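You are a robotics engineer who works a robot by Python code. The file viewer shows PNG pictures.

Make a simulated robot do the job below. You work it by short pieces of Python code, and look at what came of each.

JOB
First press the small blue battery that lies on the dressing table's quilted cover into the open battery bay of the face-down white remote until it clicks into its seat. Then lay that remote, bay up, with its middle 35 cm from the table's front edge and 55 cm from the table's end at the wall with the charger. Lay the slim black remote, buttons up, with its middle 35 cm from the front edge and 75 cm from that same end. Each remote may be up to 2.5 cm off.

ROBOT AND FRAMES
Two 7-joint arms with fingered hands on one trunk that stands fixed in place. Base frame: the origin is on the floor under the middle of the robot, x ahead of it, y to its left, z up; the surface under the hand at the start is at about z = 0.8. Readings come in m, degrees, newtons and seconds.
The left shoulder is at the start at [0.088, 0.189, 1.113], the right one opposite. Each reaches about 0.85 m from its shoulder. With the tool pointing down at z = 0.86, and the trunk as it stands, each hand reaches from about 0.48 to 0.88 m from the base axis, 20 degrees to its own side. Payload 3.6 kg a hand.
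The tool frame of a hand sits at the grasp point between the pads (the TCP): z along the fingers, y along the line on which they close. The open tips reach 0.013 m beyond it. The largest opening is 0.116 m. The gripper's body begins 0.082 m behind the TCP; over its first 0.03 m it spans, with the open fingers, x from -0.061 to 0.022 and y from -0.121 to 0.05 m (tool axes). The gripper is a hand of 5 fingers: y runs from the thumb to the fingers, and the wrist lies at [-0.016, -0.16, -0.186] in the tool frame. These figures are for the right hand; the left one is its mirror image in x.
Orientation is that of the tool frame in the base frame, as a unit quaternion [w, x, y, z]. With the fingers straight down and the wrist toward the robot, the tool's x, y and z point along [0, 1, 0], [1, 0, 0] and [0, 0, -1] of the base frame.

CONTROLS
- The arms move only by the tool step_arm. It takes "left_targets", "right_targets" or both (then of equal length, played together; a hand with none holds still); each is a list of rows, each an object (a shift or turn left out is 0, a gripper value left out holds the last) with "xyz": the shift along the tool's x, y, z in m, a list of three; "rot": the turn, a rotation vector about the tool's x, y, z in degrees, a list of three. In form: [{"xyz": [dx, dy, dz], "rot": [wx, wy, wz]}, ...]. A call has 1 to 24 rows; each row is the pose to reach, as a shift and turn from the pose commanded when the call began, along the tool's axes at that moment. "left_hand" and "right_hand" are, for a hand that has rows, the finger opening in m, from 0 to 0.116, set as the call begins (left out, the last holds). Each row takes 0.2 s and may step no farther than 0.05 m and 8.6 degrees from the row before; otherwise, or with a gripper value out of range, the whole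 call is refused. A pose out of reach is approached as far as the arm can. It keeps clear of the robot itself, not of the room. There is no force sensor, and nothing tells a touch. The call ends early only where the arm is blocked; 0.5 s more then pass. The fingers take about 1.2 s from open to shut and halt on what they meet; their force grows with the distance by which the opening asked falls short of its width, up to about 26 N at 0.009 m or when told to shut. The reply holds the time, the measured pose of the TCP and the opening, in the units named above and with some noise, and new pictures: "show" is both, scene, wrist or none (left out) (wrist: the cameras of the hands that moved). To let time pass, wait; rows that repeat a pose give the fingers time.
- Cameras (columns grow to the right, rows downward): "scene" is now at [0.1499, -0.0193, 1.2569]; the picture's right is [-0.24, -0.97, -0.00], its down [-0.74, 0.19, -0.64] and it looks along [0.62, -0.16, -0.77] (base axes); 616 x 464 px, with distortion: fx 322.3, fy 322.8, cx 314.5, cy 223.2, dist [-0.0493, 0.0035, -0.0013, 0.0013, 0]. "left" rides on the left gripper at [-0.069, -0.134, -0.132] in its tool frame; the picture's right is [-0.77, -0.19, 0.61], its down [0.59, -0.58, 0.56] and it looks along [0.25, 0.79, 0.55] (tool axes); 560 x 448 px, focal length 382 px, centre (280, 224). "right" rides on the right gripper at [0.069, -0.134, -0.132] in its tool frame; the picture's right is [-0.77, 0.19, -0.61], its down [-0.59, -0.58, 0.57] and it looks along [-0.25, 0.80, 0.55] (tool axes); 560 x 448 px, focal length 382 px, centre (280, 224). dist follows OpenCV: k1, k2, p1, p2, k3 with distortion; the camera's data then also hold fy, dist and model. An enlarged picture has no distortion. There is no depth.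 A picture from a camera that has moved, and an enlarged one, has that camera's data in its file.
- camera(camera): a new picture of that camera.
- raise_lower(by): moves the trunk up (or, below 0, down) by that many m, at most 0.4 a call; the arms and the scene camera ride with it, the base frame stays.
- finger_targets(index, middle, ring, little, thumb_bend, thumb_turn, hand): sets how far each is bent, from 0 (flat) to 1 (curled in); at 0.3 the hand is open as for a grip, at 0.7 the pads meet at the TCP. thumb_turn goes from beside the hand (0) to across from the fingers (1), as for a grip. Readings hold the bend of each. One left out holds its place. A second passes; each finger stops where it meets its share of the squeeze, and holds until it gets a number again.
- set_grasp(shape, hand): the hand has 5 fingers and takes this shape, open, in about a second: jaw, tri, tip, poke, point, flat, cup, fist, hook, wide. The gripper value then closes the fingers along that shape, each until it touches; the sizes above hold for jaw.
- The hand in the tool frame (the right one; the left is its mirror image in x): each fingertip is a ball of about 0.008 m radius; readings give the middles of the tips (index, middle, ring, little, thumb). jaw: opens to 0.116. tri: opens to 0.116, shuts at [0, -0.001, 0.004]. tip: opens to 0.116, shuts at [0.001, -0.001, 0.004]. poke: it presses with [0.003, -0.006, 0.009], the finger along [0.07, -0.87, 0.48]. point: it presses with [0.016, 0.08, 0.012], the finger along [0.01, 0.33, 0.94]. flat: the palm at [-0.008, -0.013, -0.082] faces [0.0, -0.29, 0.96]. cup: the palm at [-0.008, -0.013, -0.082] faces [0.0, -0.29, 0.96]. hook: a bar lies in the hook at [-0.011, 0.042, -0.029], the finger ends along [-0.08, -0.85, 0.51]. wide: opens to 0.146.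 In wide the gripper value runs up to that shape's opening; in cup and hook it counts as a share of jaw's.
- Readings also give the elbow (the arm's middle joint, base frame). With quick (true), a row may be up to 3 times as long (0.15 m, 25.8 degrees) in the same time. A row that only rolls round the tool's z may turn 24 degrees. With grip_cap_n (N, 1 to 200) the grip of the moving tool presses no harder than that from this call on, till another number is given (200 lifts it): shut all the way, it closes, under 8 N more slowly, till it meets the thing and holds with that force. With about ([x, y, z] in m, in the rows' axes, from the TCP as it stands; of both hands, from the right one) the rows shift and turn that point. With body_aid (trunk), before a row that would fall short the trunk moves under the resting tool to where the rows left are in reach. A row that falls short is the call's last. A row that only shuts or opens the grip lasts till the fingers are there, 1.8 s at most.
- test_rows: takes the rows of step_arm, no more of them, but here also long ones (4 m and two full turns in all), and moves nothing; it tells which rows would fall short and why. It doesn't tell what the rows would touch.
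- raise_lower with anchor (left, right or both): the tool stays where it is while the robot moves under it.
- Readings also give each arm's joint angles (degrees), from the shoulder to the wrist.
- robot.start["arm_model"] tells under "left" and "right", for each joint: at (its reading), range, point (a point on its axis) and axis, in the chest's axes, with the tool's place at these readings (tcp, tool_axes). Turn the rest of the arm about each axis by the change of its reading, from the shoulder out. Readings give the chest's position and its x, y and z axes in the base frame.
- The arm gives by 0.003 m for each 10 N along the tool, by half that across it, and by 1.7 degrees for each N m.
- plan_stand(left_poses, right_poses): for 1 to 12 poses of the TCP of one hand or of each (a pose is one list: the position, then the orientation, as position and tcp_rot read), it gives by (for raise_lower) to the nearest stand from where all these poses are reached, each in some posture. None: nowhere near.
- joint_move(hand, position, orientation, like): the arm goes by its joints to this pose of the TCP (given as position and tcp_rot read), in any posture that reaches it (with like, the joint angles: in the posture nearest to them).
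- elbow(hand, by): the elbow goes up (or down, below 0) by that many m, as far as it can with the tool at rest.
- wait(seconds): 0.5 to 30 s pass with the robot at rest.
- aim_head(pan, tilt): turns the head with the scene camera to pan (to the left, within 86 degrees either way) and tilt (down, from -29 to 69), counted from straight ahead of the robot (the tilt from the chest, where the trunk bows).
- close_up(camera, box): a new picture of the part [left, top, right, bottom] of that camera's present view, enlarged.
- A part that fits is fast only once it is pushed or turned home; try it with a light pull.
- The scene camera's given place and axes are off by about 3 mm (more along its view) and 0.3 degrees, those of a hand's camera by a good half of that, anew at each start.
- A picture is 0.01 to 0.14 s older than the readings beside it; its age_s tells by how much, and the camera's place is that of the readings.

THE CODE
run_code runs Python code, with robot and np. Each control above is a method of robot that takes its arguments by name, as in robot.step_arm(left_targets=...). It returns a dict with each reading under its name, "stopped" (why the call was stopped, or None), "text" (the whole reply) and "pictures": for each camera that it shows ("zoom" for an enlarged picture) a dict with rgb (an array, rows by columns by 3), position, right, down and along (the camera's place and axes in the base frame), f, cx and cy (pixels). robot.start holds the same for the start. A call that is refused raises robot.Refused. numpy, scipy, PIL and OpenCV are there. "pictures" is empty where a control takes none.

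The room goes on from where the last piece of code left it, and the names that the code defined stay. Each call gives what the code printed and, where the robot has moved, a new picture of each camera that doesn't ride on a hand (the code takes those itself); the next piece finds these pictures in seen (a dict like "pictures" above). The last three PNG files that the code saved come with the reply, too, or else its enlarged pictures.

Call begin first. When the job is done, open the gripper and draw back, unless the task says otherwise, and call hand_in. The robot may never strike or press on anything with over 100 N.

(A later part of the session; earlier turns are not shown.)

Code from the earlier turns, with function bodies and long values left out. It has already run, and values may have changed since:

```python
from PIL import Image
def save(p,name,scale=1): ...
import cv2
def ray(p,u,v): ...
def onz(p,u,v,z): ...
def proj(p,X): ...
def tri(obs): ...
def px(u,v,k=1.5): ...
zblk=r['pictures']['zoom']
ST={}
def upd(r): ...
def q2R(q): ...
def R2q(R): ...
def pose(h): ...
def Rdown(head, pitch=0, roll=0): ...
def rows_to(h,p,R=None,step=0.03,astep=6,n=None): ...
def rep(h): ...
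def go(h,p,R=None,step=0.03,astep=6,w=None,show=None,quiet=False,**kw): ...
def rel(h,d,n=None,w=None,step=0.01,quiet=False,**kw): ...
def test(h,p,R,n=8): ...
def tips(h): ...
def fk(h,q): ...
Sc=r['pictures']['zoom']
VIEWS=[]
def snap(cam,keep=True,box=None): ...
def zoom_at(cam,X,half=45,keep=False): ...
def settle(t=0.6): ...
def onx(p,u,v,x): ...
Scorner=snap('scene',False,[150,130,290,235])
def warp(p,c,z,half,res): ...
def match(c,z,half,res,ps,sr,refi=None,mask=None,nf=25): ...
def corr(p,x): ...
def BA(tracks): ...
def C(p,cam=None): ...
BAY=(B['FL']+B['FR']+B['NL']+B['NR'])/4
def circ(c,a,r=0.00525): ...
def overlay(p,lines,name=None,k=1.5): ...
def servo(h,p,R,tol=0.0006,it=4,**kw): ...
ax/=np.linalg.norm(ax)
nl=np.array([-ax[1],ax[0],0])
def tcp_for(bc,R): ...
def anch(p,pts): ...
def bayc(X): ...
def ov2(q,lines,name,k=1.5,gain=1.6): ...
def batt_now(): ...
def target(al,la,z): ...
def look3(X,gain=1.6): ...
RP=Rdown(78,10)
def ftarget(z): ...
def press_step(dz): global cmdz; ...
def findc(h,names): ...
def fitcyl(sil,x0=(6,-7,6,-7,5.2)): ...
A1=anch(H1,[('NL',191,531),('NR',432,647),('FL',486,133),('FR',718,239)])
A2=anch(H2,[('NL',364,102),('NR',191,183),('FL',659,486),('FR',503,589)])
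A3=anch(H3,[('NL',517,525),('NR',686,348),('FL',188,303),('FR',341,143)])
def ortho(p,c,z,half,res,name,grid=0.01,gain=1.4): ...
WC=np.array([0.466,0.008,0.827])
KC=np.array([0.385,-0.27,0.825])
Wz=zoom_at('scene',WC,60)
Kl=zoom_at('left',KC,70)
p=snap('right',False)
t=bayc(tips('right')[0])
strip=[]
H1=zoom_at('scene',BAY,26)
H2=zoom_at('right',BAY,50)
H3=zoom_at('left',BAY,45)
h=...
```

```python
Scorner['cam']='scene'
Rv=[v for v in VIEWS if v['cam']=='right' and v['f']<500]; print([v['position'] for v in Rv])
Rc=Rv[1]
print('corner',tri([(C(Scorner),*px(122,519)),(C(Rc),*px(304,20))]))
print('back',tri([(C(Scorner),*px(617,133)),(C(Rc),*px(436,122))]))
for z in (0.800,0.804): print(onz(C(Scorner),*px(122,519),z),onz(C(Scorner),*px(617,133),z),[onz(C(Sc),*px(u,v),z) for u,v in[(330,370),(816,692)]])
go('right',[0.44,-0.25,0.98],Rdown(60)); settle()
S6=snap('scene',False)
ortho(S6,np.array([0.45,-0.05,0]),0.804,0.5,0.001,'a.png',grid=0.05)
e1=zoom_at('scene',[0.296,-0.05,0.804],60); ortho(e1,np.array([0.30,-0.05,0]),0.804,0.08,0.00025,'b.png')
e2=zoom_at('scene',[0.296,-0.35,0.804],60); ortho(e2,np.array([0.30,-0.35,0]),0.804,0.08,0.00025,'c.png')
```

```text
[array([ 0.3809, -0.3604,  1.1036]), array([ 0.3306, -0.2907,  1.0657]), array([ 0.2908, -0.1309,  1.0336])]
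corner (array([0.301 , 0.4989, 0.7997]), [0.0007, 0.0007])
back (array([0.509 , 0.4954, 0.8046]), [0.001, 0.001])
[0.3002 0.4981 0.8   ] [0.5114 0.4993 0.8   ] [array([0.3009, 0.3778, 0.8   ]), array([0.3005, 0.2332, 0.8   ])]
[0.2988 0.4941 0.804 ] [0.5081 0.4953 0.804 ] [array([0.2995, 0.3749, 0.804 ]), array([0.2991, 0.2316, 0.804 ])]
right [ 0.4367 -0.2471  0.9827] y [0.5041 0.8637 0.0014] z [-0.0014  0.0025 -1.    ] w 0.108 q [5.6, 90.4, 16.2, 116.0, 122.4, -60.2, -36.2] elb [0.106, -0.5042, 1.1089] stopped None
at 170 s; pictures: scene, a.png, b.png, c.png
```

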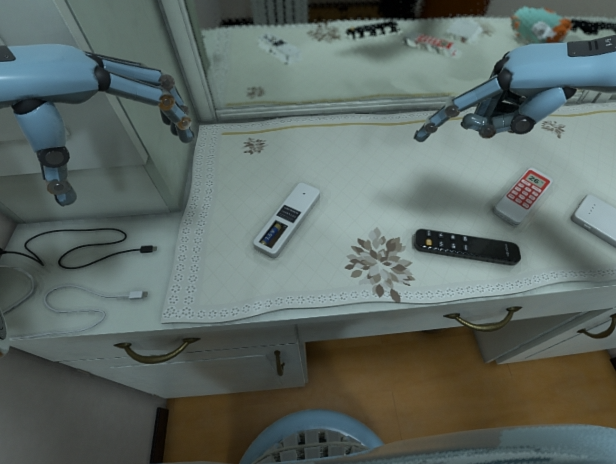

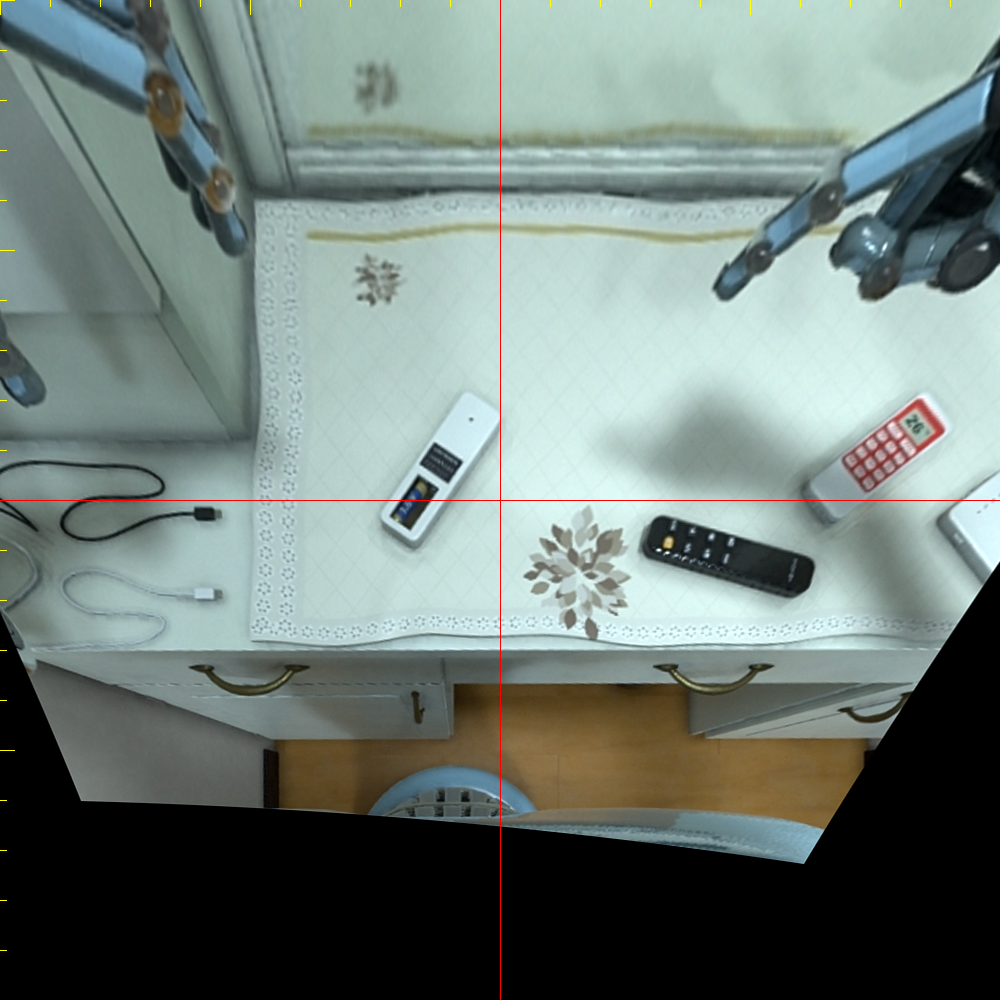

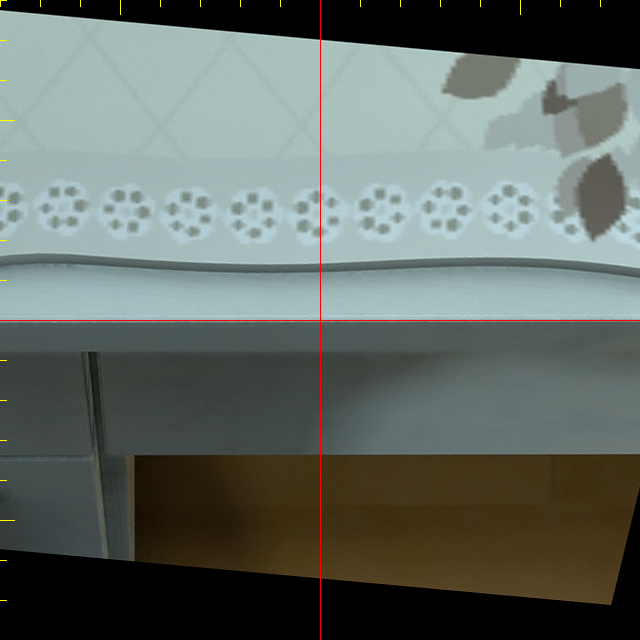

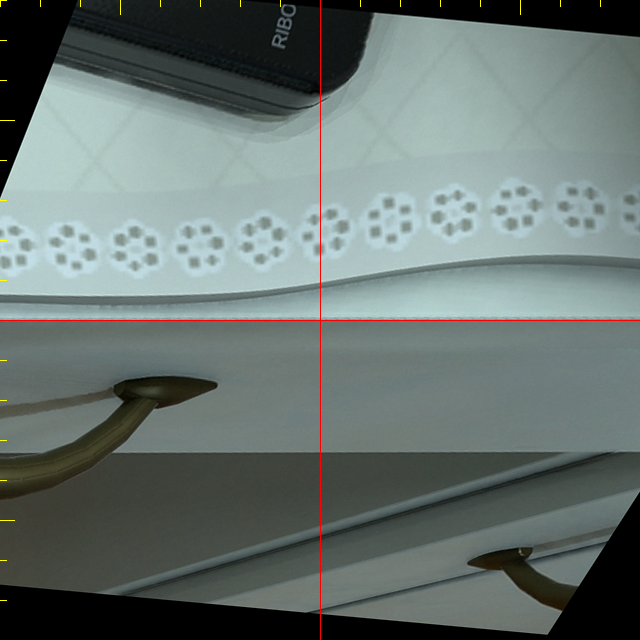

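```python
Wz=zoom_at('scene',WC,65); ortho(Wz,WC,0.825,0.09,0.00025,'a.png')
Kz=zoom_at('scene',KC,75); 
zblk['cam']='scene'
print('ON',tri([(C(zblk),*px(180,317)),(C(Kl),*px(464,528))]),'OK',tri([(C(zblk),*px(435,255)),(C(Kl),*px(487,345))]),'R',tri([(C(zblk),*px(757,340)),(C(Kl),*px(701,122))]))
ortho(Kz,KC,0.823,0.10,0.00025,'b.png',gain=2.0)
def ps(p,R): return list(map(float,p))+R2q(R)
print(robot.plan_stand(right_poses=[ps([0.466,0.01,0.822],Rdown(56)),ps([0.65,-0.052,0.822],Rdown(60))])['text'])
print(robot.plan_stand(right_poses=[ps([0.385,-0.27,0.822],Rdown(-15)),ps([0.65,-0.252,0.822],Rdown(60))])['text'])
for hh in (60,75,90): print(hh,test('right',[0.65,-0.052,0.822],Rdown(hh)),test('right',[0.65,-0.252,0.822],Rdown(hh)))
print(test('right',[0.385,-0.27,0.822],Rdown(-15)))
```

```text
ON (array([ 0.3936, -0.2078,  0.8281]), [0.0007, 0.0007]) OK (array([ 0.3945, -0.2665,  0.8284]), [0.0003, 0.0003]) R (array([ 0.3589, -0.324 ,  0.8259]), [0.0002, 0.0002])
by: -0.1
by: None
60 every row is in reach
right fingertips at the last pose, as now bent (base frame): [[0.678, 0.018, 0.818], [0.648, -0.085, 0.876], [0.657, -0.096, 0.882], [0.669, -0.103, 0.888], [0.651, -0.021, 0.859]] every row is in reach
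right fingertips at the last pose, as now bent (base frame): [[0.677, -0.182, 0.818], [0.647, -0.285, 0.876], [0.657, -0.296, 0.882], [0.668, -0.303, 0.888], [0.651, -0.221, 0.859]]
75 every row is in reach
right fingertips at the last pose, as now bent (base frame): [[0.658, 0.022, 0.818], [0.655, -0.085, 0.876], [0.668, -0.093, 0.882], [0.68, -0.097, 0.888], [0.642, -0.022, 0.859]] every row is in reach
right fingertips at the last pose, as now bent (base frame): [[0.657, -0.178, 0.818], [0.655, -0.285, 0.876], [0.667, -0.293, 0.882], [0.68, -0.297, 0.888], [0.642, -0.222, 0.859]]
90 every row is in reach
right fingertips at the last pose, as now bent (base frame): [[0.637, 0.021, 0.818], [0.663, -0.083, 0.876], [0.677, -0.088, 0.882], [0.69, -0.088, 0.888], [0.634, -0.026, 0.859]] right hand would fall short: row 8 (row 8: the arm is stretched; short by 0.025 m and 3.0 degrees; the last pose is in reach with the trunk moved by -0.2 m; with body_aid the robot looks for a place from which the rows are in reach)
right fingertips at the last pose, as now bent (base frame): [[0.637, -0.179, 0.818], [0.662, -0.283, 0.876], [0.676, -0.288, 0.882], [0.689, -0.288, 0.888], [0.633, -0.226, 0.859]]
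right hand would fall short: row 6, 7, 8 (row 6: joint 1, 4 at its end (1 is at the shoulder); short by 0.019 m and 9.0 degrees; the last pose is in reach with the trunk moved by 0.1 m; with body_aid the robot looks for a place from which the rows are in reach)
right fingertips at the last pose, as now bent (base frame): [[0.464, -0.279, 0.818], [0.357, -0.277, 0.876], [0.349, -0.289, 0.882], [0.345, -0.301, 0.888], [0.42, -0.264, 0.859]]
at 170 s; pictures: scene, a.png, b.png
```

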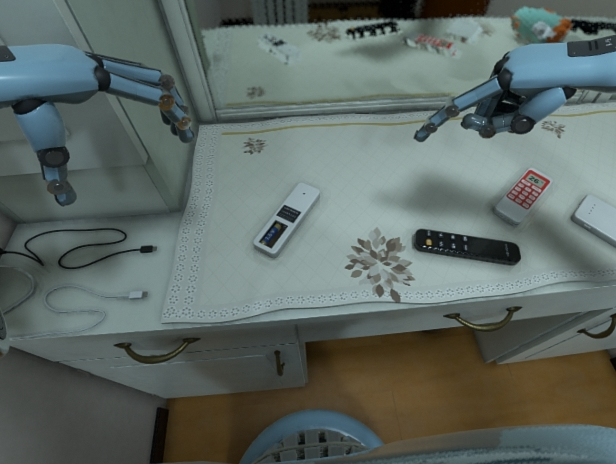

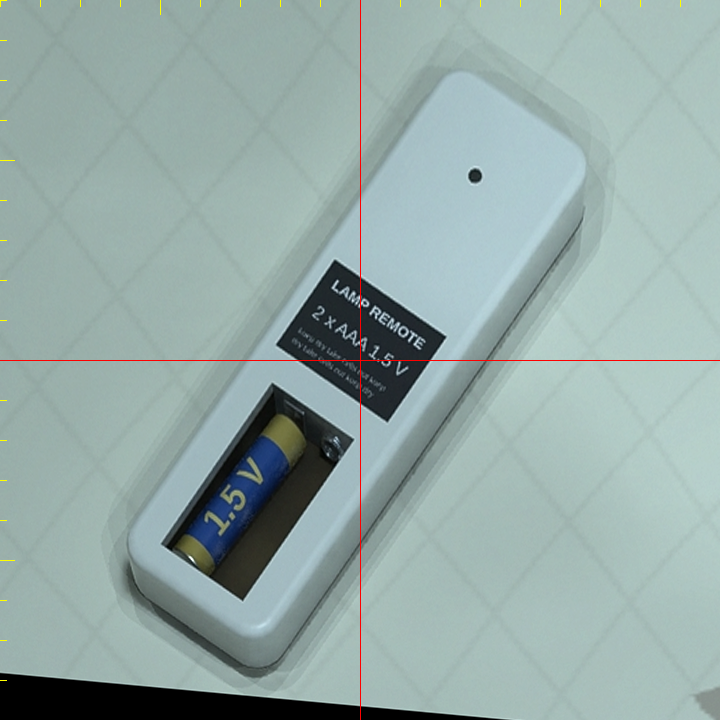

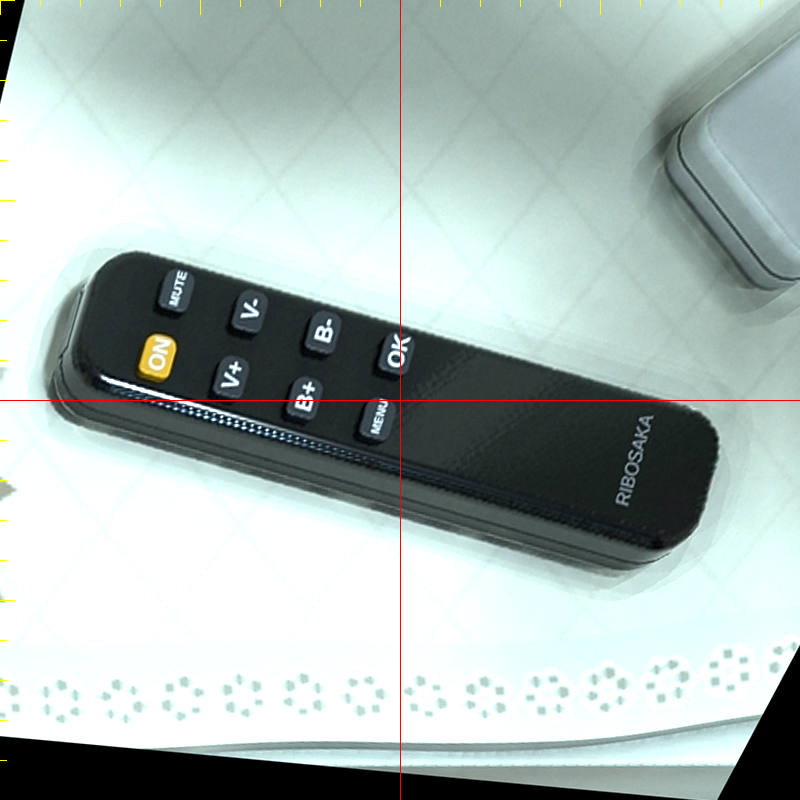

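```python
upd(robot.set_grasp(shape='tri',hand='right'))
WC=np.array([0.4655,0.009,0.8225]); RW=Rdown(55.4)
go('right',WC+[0,0,0.07],RW,w=0.072,step=0.025)
servo('right',WC+[0,0,0.025],RW,tol=0.0015,it=2)
go('right',WC,RW,step=0.006); settle()
print(tips('right'))
def look(X,hs=50,hr=120,hl=70,gain=1.4):
    H=zoom_at('scene',X,hs),zoom_at('right',X,hr),zoom_at('left',X,hl)
    for h,n in zip(H,'abc'): save(dict(rgb=np.clip(h['rgb']*float(gain),0,255).astype(np.uint8)),n+'.png',1.3)
    return H
H=look(WC)
```

```text
right [0.4659 0.0051 0.8957] y [ 0.5687  0.8225 -0.0063] z [-0.0037 -0.0051 -1.    ] w 0.0716 q [56.6, 56.3, -42.2, 129.6, 60.6, -61.4, 23.3] elb [0.2935, -0.401, 1.0091] stopped None
right [0.466  0.0095 0.8479] y [0.5635 0.8261 0.0031] z [ 0.0044  0.0007 -1.    ] w 0.0716 q [51.1, 54.0, -45.6, 128.0, 53.3, -57.4, 21.5] elb [0.2832, -0.3977, 0.9819] stopped None
right [0.4667 0.0083 0.8217] y [0.5708 0.8211 0.0031] z [ 0.0044  0.0007 -1.    ] w 0.0716 q [48.2, 52.8, -47.2, 126.5, 49.7, -55.1, 20.8] elb [0.2759, -0.396, 0.9674] stopped None
[[ 0.4839  0.0483  0.8165]
 [ 0.4992  0.0392  0.8173]
 [ 0.4715 -0.0284  0.8728]
 [ 0.4801 -0.036   0.8818]
 [ 0.4411 -0.0278  0.8171]]
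at 178 s; pictures: scene, a.png, b.png, c.png
```

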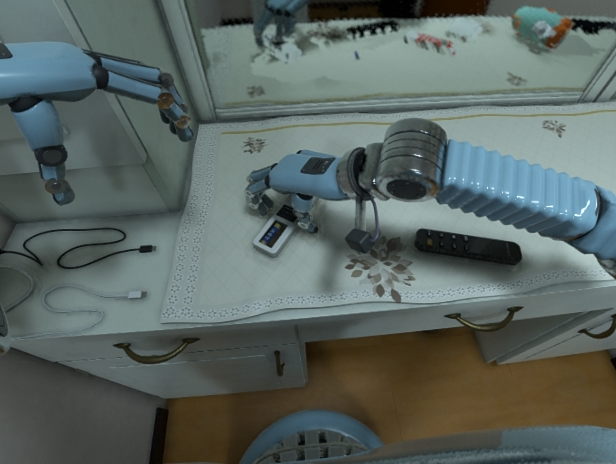

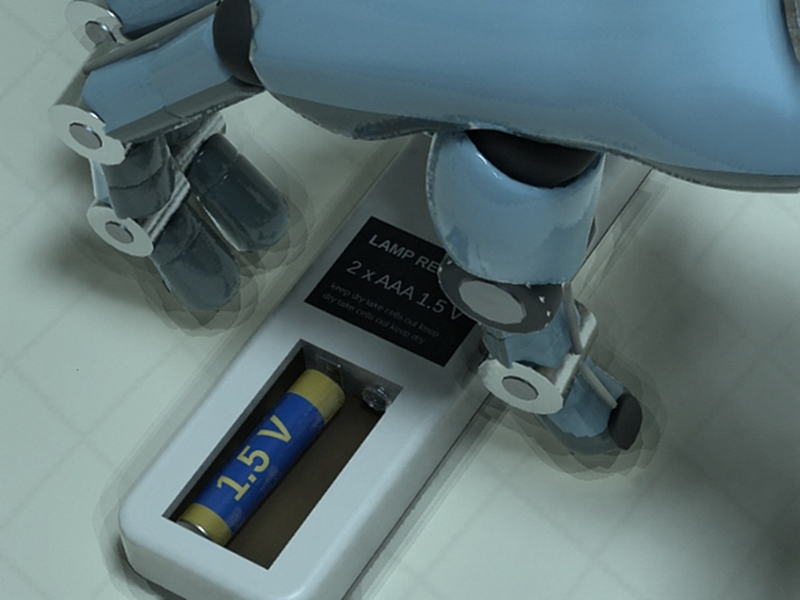

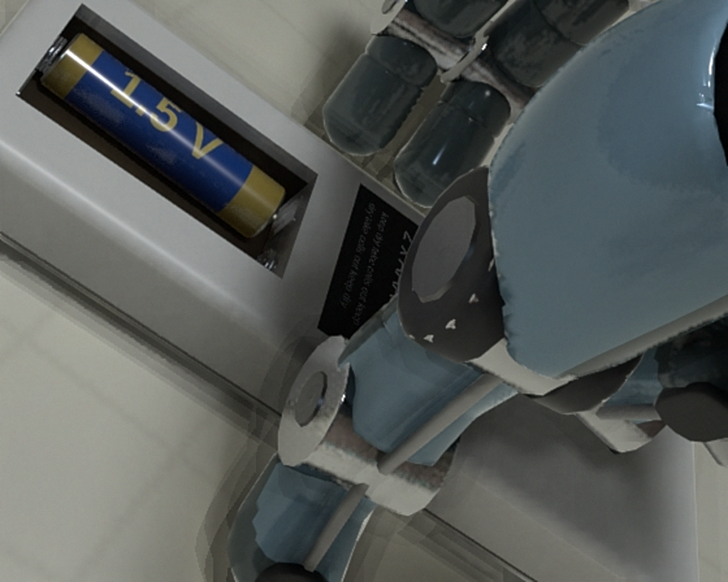

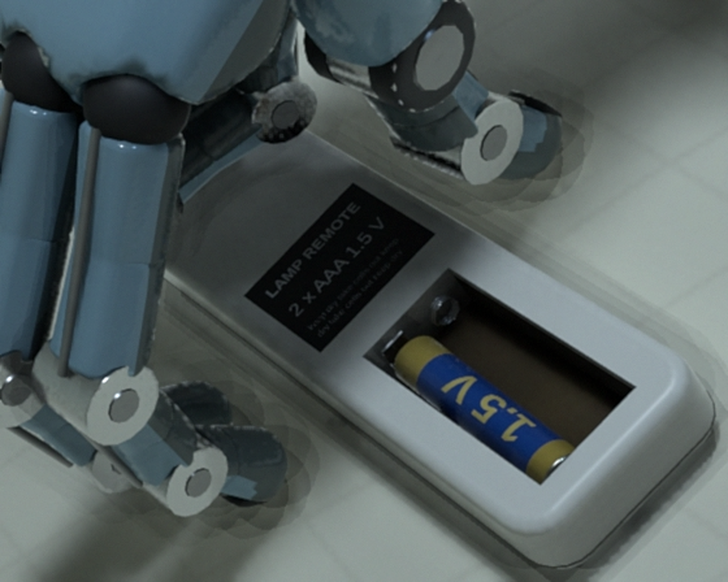

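```python
rel('right',[0,0,0],n=7,w=0.0,grip_cap_n=12); settle(); print(ST['right_width'],ST['right_fingertips'])
rel('right',[0,0,0.025],step=0.005); settle(); print(ST['right_width'],ST['right_fingertips'])
H=look(WC+[0,0,0.02])
```

```text
right [0.4668 0.0084 0.8218] y [0.5708 0.8211 0.0031] z [ 0.0044  0.0007 -1.    ] w 0.0425 q [48.2, 52.8, -47.2, 126.5, 49.7, -55.1, 20.7] elb [0.2759, -0.396, 0.9674] stopped None
0.0425 [[0.0097, 0.0289, 0.0044], [-0.0087, 0.0286, 0.0048], [-0.0256, -0.0256, -0.0636], [-0.038, -0.0272, -0.0722], [0.0003, -0.0302, 0.0056]]
right [0.4669 0.0087 0.8476] y [0.5708 0.8211 0.0031] z [ 0.0044  0.0007 -1.    ] w 0.0426 q [51.0, 53.8, -45.4, 128.0, 52.9, -57.7, 21.9] elb [0.285, -0.3964, 0.9803] stopped None
0.0426 [[0.0097, 0.0289, 0.0044], [-0.0087, 0.0286, 0.0048], [-0.0259, -0.0247, -0.0643], [-0.038, -0.0272, -0.0722], [0.0003, -0.0302, 0.0056]]
at 184 s; pictures: scene, a.png, b.png, c.png
```

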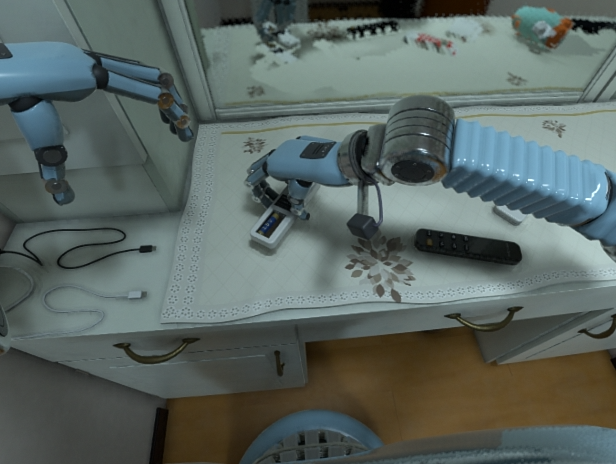

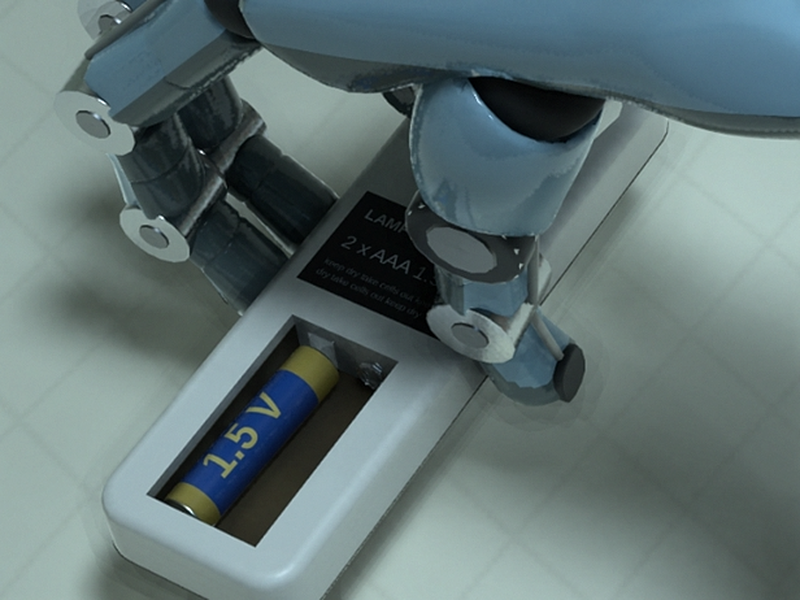

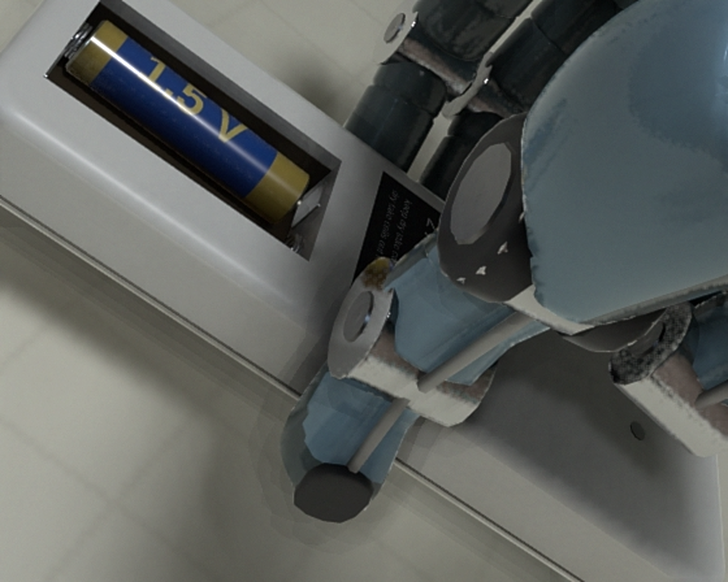

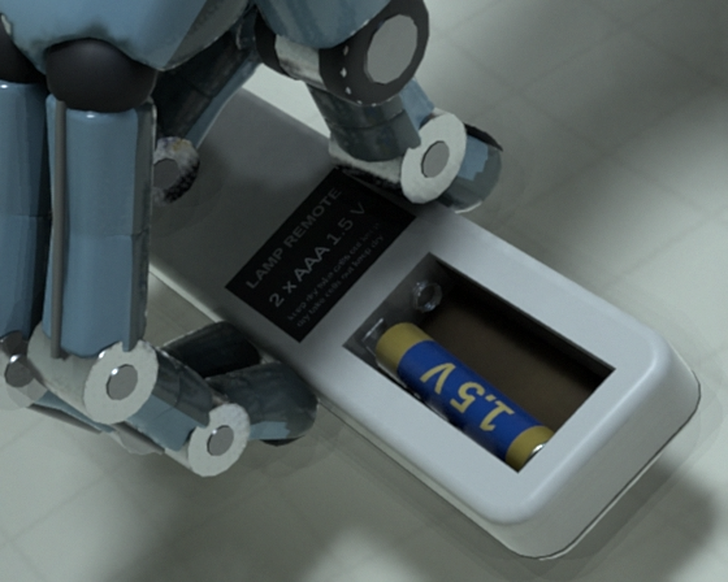

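```python
k=1.3
cs={'FL':[(0,293,315),(1,342,158),(2,342,345)],'FR':[(0,398,362),(1,308,260),(2,434,252)],'NR':[(0,254,547),(1,43,78),(2,616,370)],'NL':[(0,147,494),(2,518,472)]}
Q={n:tri([(C(H[i]),*px(u,v,1.3)) for i,u,v in o]) for n,o in cs.items()}
for n in Q: print(n,Q[n])
P,Rt=pose('right')
bc=sum(q[0] for q in Q.values())/4; a_=Q['FL'][0]+Q['FR'][0]-Q['NL'][0]-Q['NR'][0]; a_/=np.linalg.norm(a_); l_=Q['FL'][0]-Q['FR'][0]+Q['NL'][0]-Q['NR'][0]; l_/=np.linalg.norm(l_)
print('pitch',np.degrees(np.arcsin(a_[2])),'roll',np.degrees(np.arcsin(l_[2])))
WT=Rt.T@(bc+a_*0.0415-np.cross(a_,l_)*0.0095-P); print(WT)
RW2=Rdown(62)
GW=np.array([0.65,-0.052,0.8175])
go('right',GW+[0,0,0.03]-RW2@WT,RW2,step=0.015,astep=2); settle()
H=look(GW+[0,0,0.02])
```

```text
FL (array([0.4589, 0.0305, 0.8533]), [0.0004, 0.0012, 0.0009])
FR (array([0.4445, 0.0103, 0.8542]), [0.0006, 0.0009, 0.0003])
NR (array([0.4055, 0.038 , 0.8535]), [0.0005, 0.0012, 0.0008])
NL (array([0.4199, 0.058 , 0.8533]), [0.0002, 0.0002])
pitch 0.4474625084309773 roll -1.2807196803839072
[0.0016 0.0005 0.003 ]
right [ 0.6517 -0.0513  0.8501] y [ 0.4676  0.8839 -0.0058] z [-0.0087 -0.002  -1.    ] w 0.0426 q [64.9, 45.7, -43.9, 75.9, 91.9, -54.9, -33.3] elb [0.3417, -0.3428, 1.0137] stopped None
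at 187 s; pictures: scene, a.png, b.png, c.png
```

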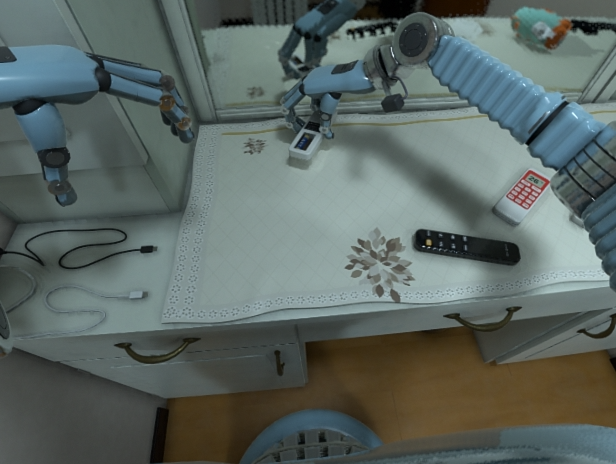

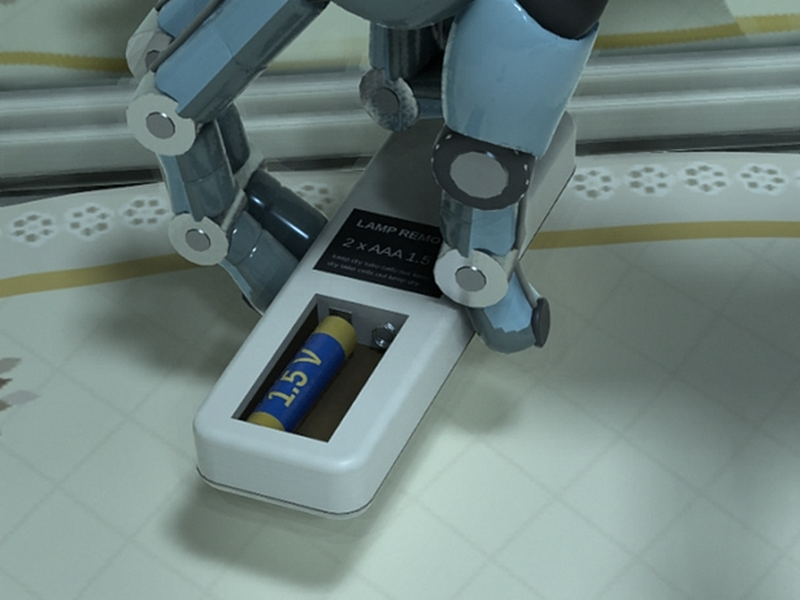

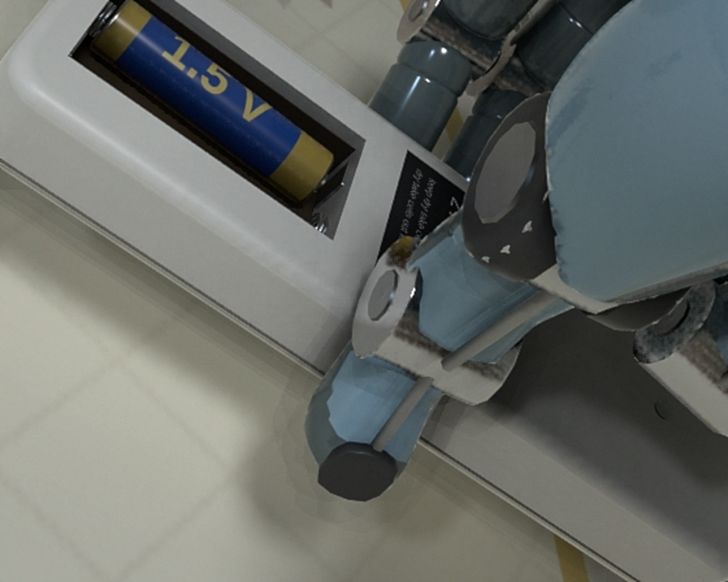

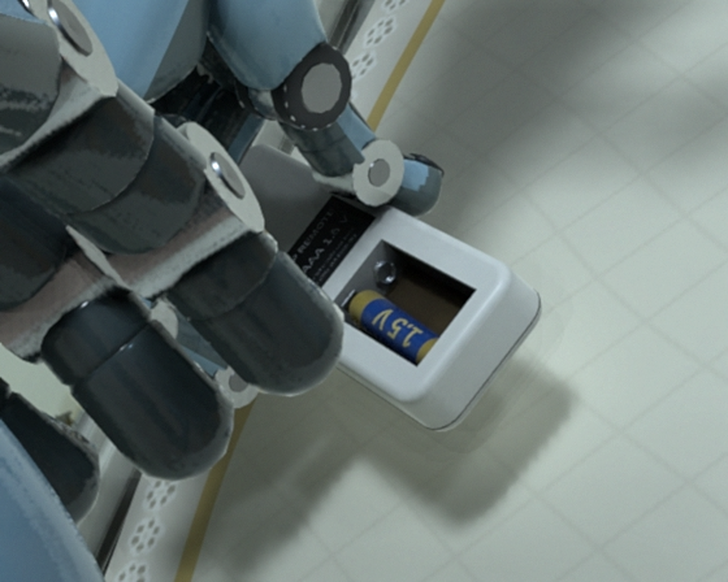

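```python
T=GW-RW2@WT
go('right',T+[0,0,0.008],RW2,step=0.006); 
go('right',T+[0,0,0.0003],RW2,step=0.002); settle()
print(ST['right_fingertips'])
rel('right',[0,0,0],n=5,w=0.068)
rel('right',[0,0,0.06],step=0.012); 
go('right',[0.55,-0.2,0.95],Rdown(45)); settle()
Wz=zoom_at('scene',GW,55); ortho(Wz,GW,0.827,0.09,0.00025,'a.png')
```

```text
right [ 0.6507 -0.0539  0.8294] y [ 0.4676  0.8839 -0.0024] z [-0.0024 -0.0015 -1.    ] w 0.0426 q [63.1, 44.8, -44.0, 74.8, 91.5, -53.6, -35.1] elb [0.3393, -0.3418, 1.0031] stopped None
right [ 0.6497 -0.0533  0.8207] y [ 0.4676  0.8839 -0.0024] z [-0.0024 -0.0015 -1.    ] w 0.0426 q [62.5, 44.2, -44.1, 74.2, 91.3, -53.0, -36.0] elb [0.3345, -0.3435, 0.9972] stopped None
[[0.0097, 0.0289, 0.0044], [-0.0087, 0.0286, 0.0048], [-0.0259, -0.0247, -0.0643], [-0.038, -0.0272, -0.0722], [0.0003, -0.0302, 0.0056]]
right [ 0.6505 -0.0524  0.8191] y [ 0.4676  0.8839 -0.0024] z [-0.0024 -0.0015 -1.    ] w 0.0682 q [62.4, 44.1, -44.1, 74.1, 91.3, -53.0, -36.1] elb [0.3345, -0.3435, 0.9972] stopped None
right [ 0.6499 -0.0548  0.8782] y [ 0.4697  0.8828 -0.001 ] z [-0.0039  0.001  -1.    ] w 0.0682 q [67.3, 47.7, -43.5, 77.9, 92.8, -56.9, -30.6] elb [0.3432, -0.3484, 1.0295] stopped None
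right [ 0.5469 -0.1979  0.9522] y [0.7061 0.7081 0.0052] z [ 0.0052  0.0022 -1.    ] w 0.0682 q [47.6, 83.2, -29.1, 111.7, 96.4, -49.3, -8.2] elb [0.2063, -0.4785, 1.0993] stopped None
at 196 s; pictures: scene, a.png
```

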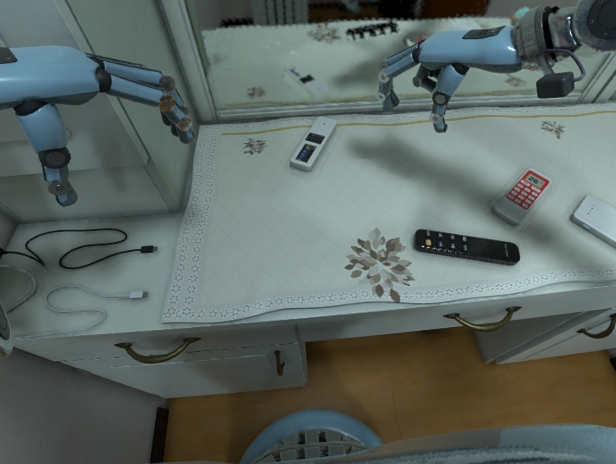

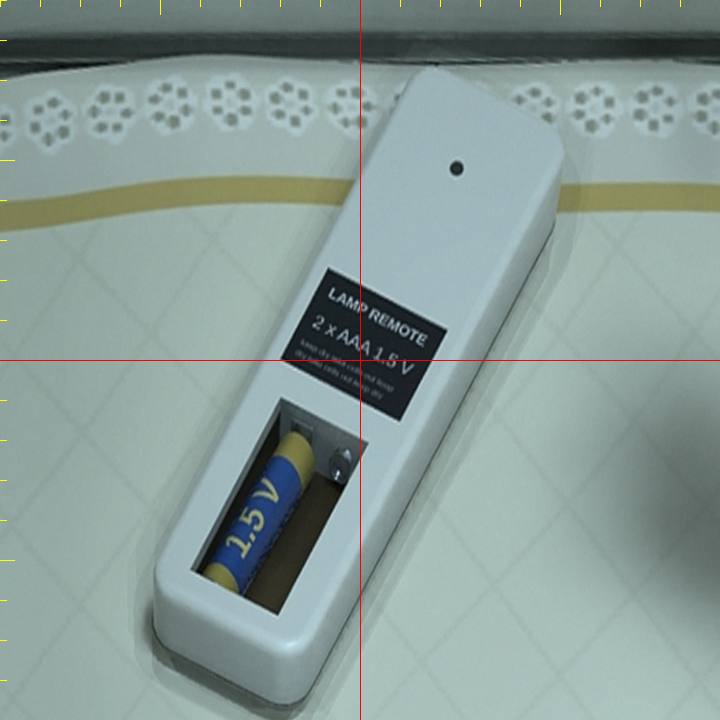

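```python
KC=np.array([0.382,-0.269,0.822]); RK=Rdown(-15.7); GK=np.array([0.65,-0.252,0.822])
print(robot.plan_stand(right_poses=[ps(KC,RK),ps(KC+[0,0,0.05],RK),ps(GK,Rdown(0))])['text'])
print(robot.plan_stand(right_poses=[ps(KC,RK),ps(KC+[0,0,0.05],RK),ps(KC+[0,0,0.1],RK)])['text'])
upd(robot.raise_lower(by=0.12)); rep('left'); rep('right'); print(ST['chest position'],ST['chest axes'])
for z in (0.1,0.05,0): print(test('right',KC+[0,0,z],RK,n=12))
print(test('right',GK,Rdown(0),n=12))
```

```text
by: 0.1
by: 0.2
left [0.4073 0.168  1.0981] y [ 0.6411 -0.7674  0.0034] z [ 0.0094  0.0034 -0.9999] w 0.1158 q [36.3, 55.9, 16.5, 132.5, 90.8, -96.4, 7.4] elb [0.2172, 0.4357, 1.0509] stopped the arm was blocked; the commanded pose is now the measured one
right [ 0.5486 -0.1997  1.0317] y [0.7061 0.7081 0.0052] z [ 0.0052  0.0022 -1.    ] w 0.0682 q [46.1, 75.4, -23.9, 107.0, 93.2, -58.1, -8.9] elb [0.2071, -0.4662, 1.1369] stopped the arm was blocked; the commanded pose is now the measured one
[0.0315, 0.0004, 1.1728] [[0.9946, -0.0003, -0.1034], [0.0003, 1.0, 0.0005], [0.1034, -0.0005, 0.9946]]
right hand would fall short: row 9, 10, 11, 12 (row 9: joint 4 at its end (1 is at the shoulder); short by 0.017 m and 5.0 degrees; the last pose is in reach with the trunk moved by 0.05 m; with body_aid the robot looks for a place from which the rows are in reach)
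right fingertips at the last pose, as now bent (base frame): [[0.425, -0.271, 0.916], [0.42, -0.289, 0.916], [0.349, -0.285, 0.972], [0.345, -0.296, 0.981], [0.341, -0.256, 0.916]]
right hand would fall short: row 9, 10, 11, 12 (row 9: joint 4 at its end (1 is at the shoulder); short by 0.009 m and 2.0 degrees; the last pose is in reach with the trunk moved by 0.05 m; with body_aid the robot looks for a place from which the rows are in reach)
right fingertips at the last pose, as now bent (base frame): [[0.425, -0.271, 0.866], [0.42, -0.289, 0.866], [0.35, -0.285, 0.922], [0.345, -0.296, 0.931], [0.341, -0.256, 0.866]]
every row is in reach
right fingertips at the last pose, as now bent (base frame): [[0.425, -0.271, 0.816], [0.42, -0.289, 0.816], [0.35, -0.285, 0.872], [0.345, -0.296, 0.881], [0.341, -0.256, 0.816]]
every row is in reach
right fingertips at the last pose, as now bent (base frame): [[0.693, -0.242, 0.817], [0.693, -0.261, 0.817], [0.623, -0.276, 0.873], [0.622, -0.288, 0.882], [0.608, -0.251, 0.817]]
at 198 s; pictures: scene
```

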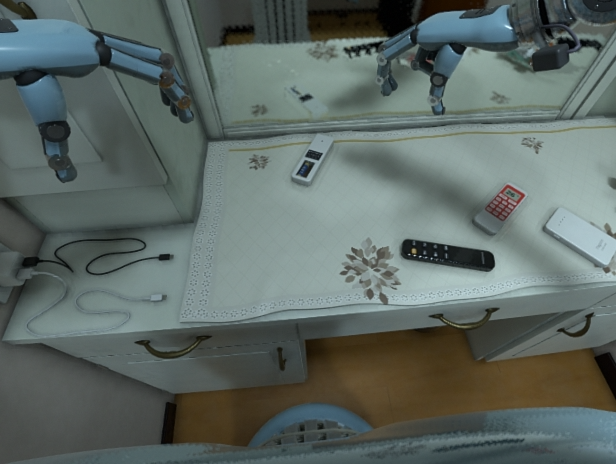

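```python
r=upd(robot.aim_head(pan=65,tilt=40)); save(r['pictures']['scene'],'a.png',1.5)
upd(robot.elbow(hand='left',by=-0.04)); rep('left')
go('left',[0.46,0.09,1.09],Rdown(-35),step=0.02,astep=4)
p=snap('scene',False); save(p,'b.png',1.5)
```

```text
left [0.4068 0.1687 1.0981] y [ 0.6411 -0.7674  0.0046] z [ 0.0082  0.0008 -1.    ] w 0.1158 q [41.5, 40.2, 22.3, 132.8, 84.3, -113.6, 6.1] elb [0.2541, 0.3752, 1.0117] stopped None
left [0.4606 0.091  1.089 ] y [ 0.8194 -0.5732 -0.0099] z [-0.009   0.0043 -1.    ] w 0.1158 q [51.7, 48.3, -7.3, 133.8, 66.1, -98.3, 30.9] elb [0.2852, 0.3829, 1.0646] stopped None
at 202 s; pictures: scene, a.png, b.png
```

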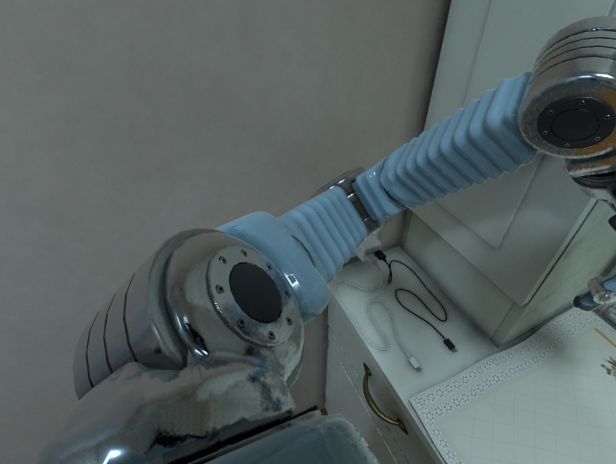

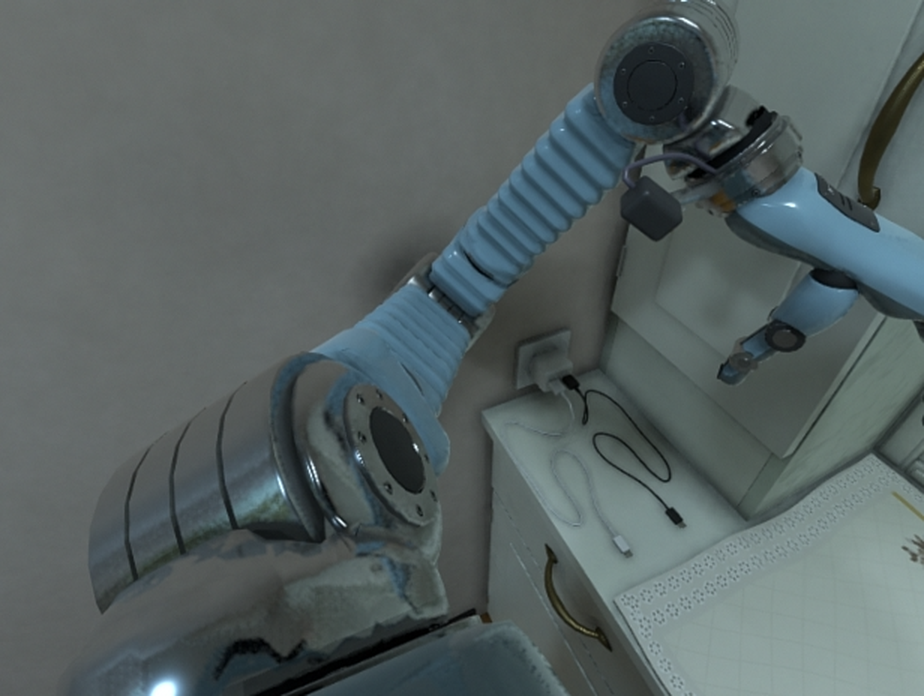

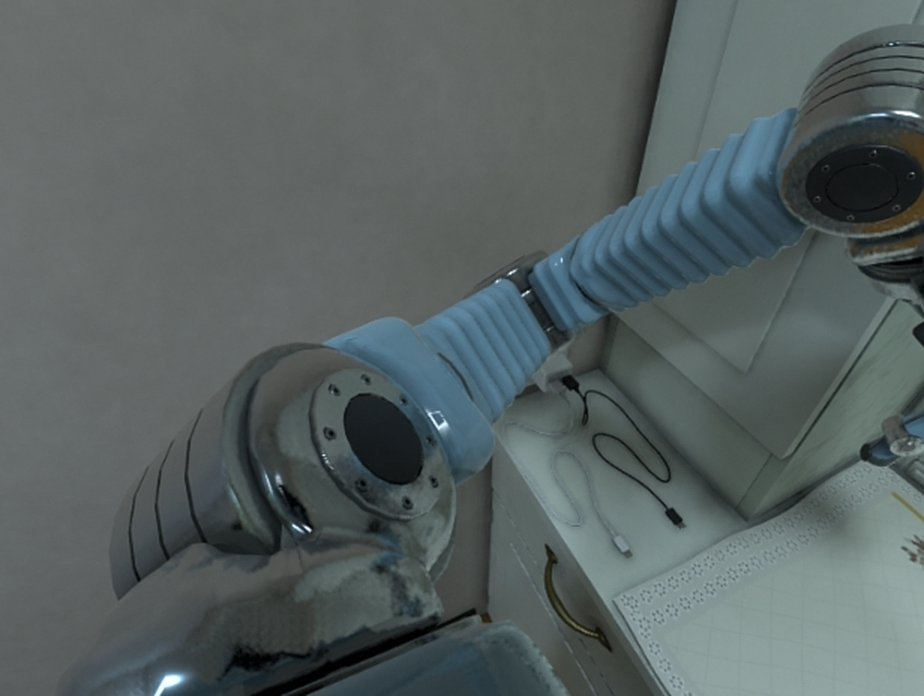

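```python
go('left',[0.52,0.06,1.08],Rdown(-20),step=0.02,astep=4)
go('left',[0.58,0.06,1.07],Rdown(0),step=0.02,astep=4)
if ST['left_elbow'][1]>0.30: upd(robot.elbow(hand='left',by=-0.04)); rep('left')
upd(robot.aim_head(pan=-15,tilt=58))
for i in range(2):
    if ST['left_elbow'][1]<0.35:
        upd(robot.raise_lower(by=0.035)); rep('left'); print(ST['chest position'])
for z in (0.08,0.05,0): print(test('right',KC+[0,0,z],RK,n=12))
print(test('right',GK,Rdown(0),n=12))
```

```text
left [0.5189 0.0598 1.0828] y [ 0.939  -0.3438  0.0072] z [ 0.0067 -0.0026 -1.    ] w 0.1158 q [60.0, 42.1, -21.1, 126.7, 47.7, -101.3, 43.3] elb [0.3201, 0.3412, 1.0738] stopped None
left [0.5802 0.0591 1.069 ] y [1.     0.     0.0014] z [ 0.0014 -0.0014 -1.    ] w 0.1158 q [66.4, 35.8, -30.4, 114.4, 32.0, -106.7, 55.1] elb [0.3477, 0.3015, 1.0845] stopped None
left [0.5802 0.0595 1.0689] y [ 1.     -0.0028  0.    ] z [-0.     -0.0028 -1.    ] w 0.1158 q [61.7, 26.8, -22.2, 114.2, 22.5, -111.3, 44.9] elb [0.3426, 0.2635, 1.0491] stopped None
left [0.5797 0.0585 1.1039] y [ 1.     -0.0028  0.    ] z [-0.     -0.0028 -1.    ] w 0.1158 q [58.4, 18.7, -16.1, 112.1, 14.1, -112.6, 35.6] elb [0.3297, 0.2299, 1.0608] stopped None
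[0.0235, -0.0012, 1.2111]
left [0.5806 0.0583 1.1386] y [ 1.     -0.0028  0.    ] z [-0.     -0.0028 -1.    ] w 0.1158 q [56.3, 13.2, -12.1, 110.7, 8.1, -112.7, 29.1] elb [0.3196, 0.2077, 1.0863] stopped None
[0.0177, -0.0001, 1.2459]
every row is in reach
right fingertips at the last pose, as now bent (base frame): [[0.427, -0.272, 0.896], [0.421, -0.29, 0.896], [0.351, -0.286, 0.952], [0.347, -0.297, 0.961], [0.342, -0.257, 0.896]]
every row is in reach
right fingertips at the last pose, as now bent (base frame): [[0.427, -0.272, 0.866], [0.421, -0.29, 0.866], [0.351, -0.286, 0.922], [0.347, -0.297, 0.931], [0.342, -0.257, 0.866]]
every row is in reach
right fingertips at the last pose, as now bent (base frame): [[0.427, -0.272, 0.816], [0.422, -0.29, 0.816], [0.351, -0.286, 0.872], [0.347, -0.297, 0.881], [0.342, -0.257, 0.816]]
every row is in reach
right fingertips at the last pose, as now bent (base frame): [[0.694, -0.243, 0.817], [0.694, -0.262, 0.817], [0.625, -0.277, 0.873], [0.624, -0.289, 0.882], [0.609, -0.252, 0.817]]
at 210 s; pictures: scene
```

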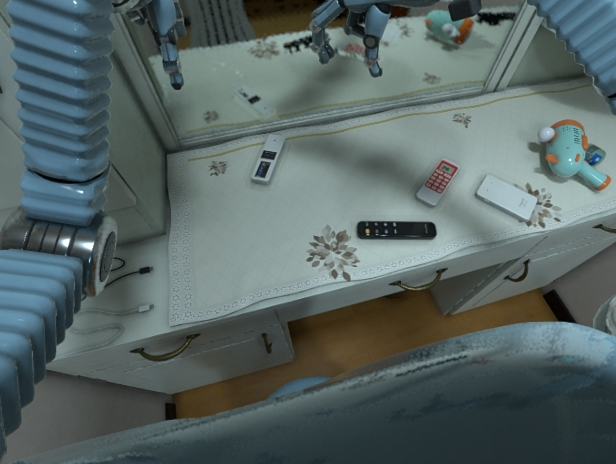

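```python
go('right',[0.50,-0.26,0.96],Rdown(15),step=0.025,astep=4)
go('right',KC+[0,0,0.065],RK,step=0.02,astep=4,w=0.066); settle()
servo('right',KC+[0,0,0.035],RK,tol=0.0015,it=2); settle()
p=snap('right',False); save(dict(rgb=np.clip(p['rgb']*1.5,0,255).astype(np.uint8)),'a.png',1.5)
h=zoom_at('scene',KC,70); save(dict(rgb=np.clip(h['rgb']*1.5,0,255).astype(np.uint8)),'b.png',1.3)
ortho(p,KC,0.826,0.10,0.00025,'c.png',gain=2.0)
```

```text
right [ 0.5017 -0.2593  0.9621] y [0.9654 0.2607 0.0035] z [ 0.0021  0.006  -1.    ] w 0.0682 q [11.3, 61.8, -10.5, 120.4, 46.8, -57.1, 24.2] elb [0.1061, -0.4648, 1.0999] stopped None
right [ 0.3825 -0.2706  0.8852] y [ 0.9612 -0.2758  0.0048] z [ 0.0036 -0.0048 -1.    ] w 0.0664 q [-12.4, 42.4, -13.1, 139.5, -0.6, -75.6, 52.2] elb [-0.0153, -0.3986, 1.0151] stopped None
right [ 0.3835 -0.2665  0.8594] y [ 0.9639 -0.2662  0.0024] z [ 0.0032  0.0024 -1.    ] w 0.0664 q [-13.3, 41.6, -15.8, 135.5, -3.6, -70.6, 53.5] elb [-0.021, -0.3965, 1.0119] stopped None
at 217 s; pictures: scene, a.png, b.png, c.png
```

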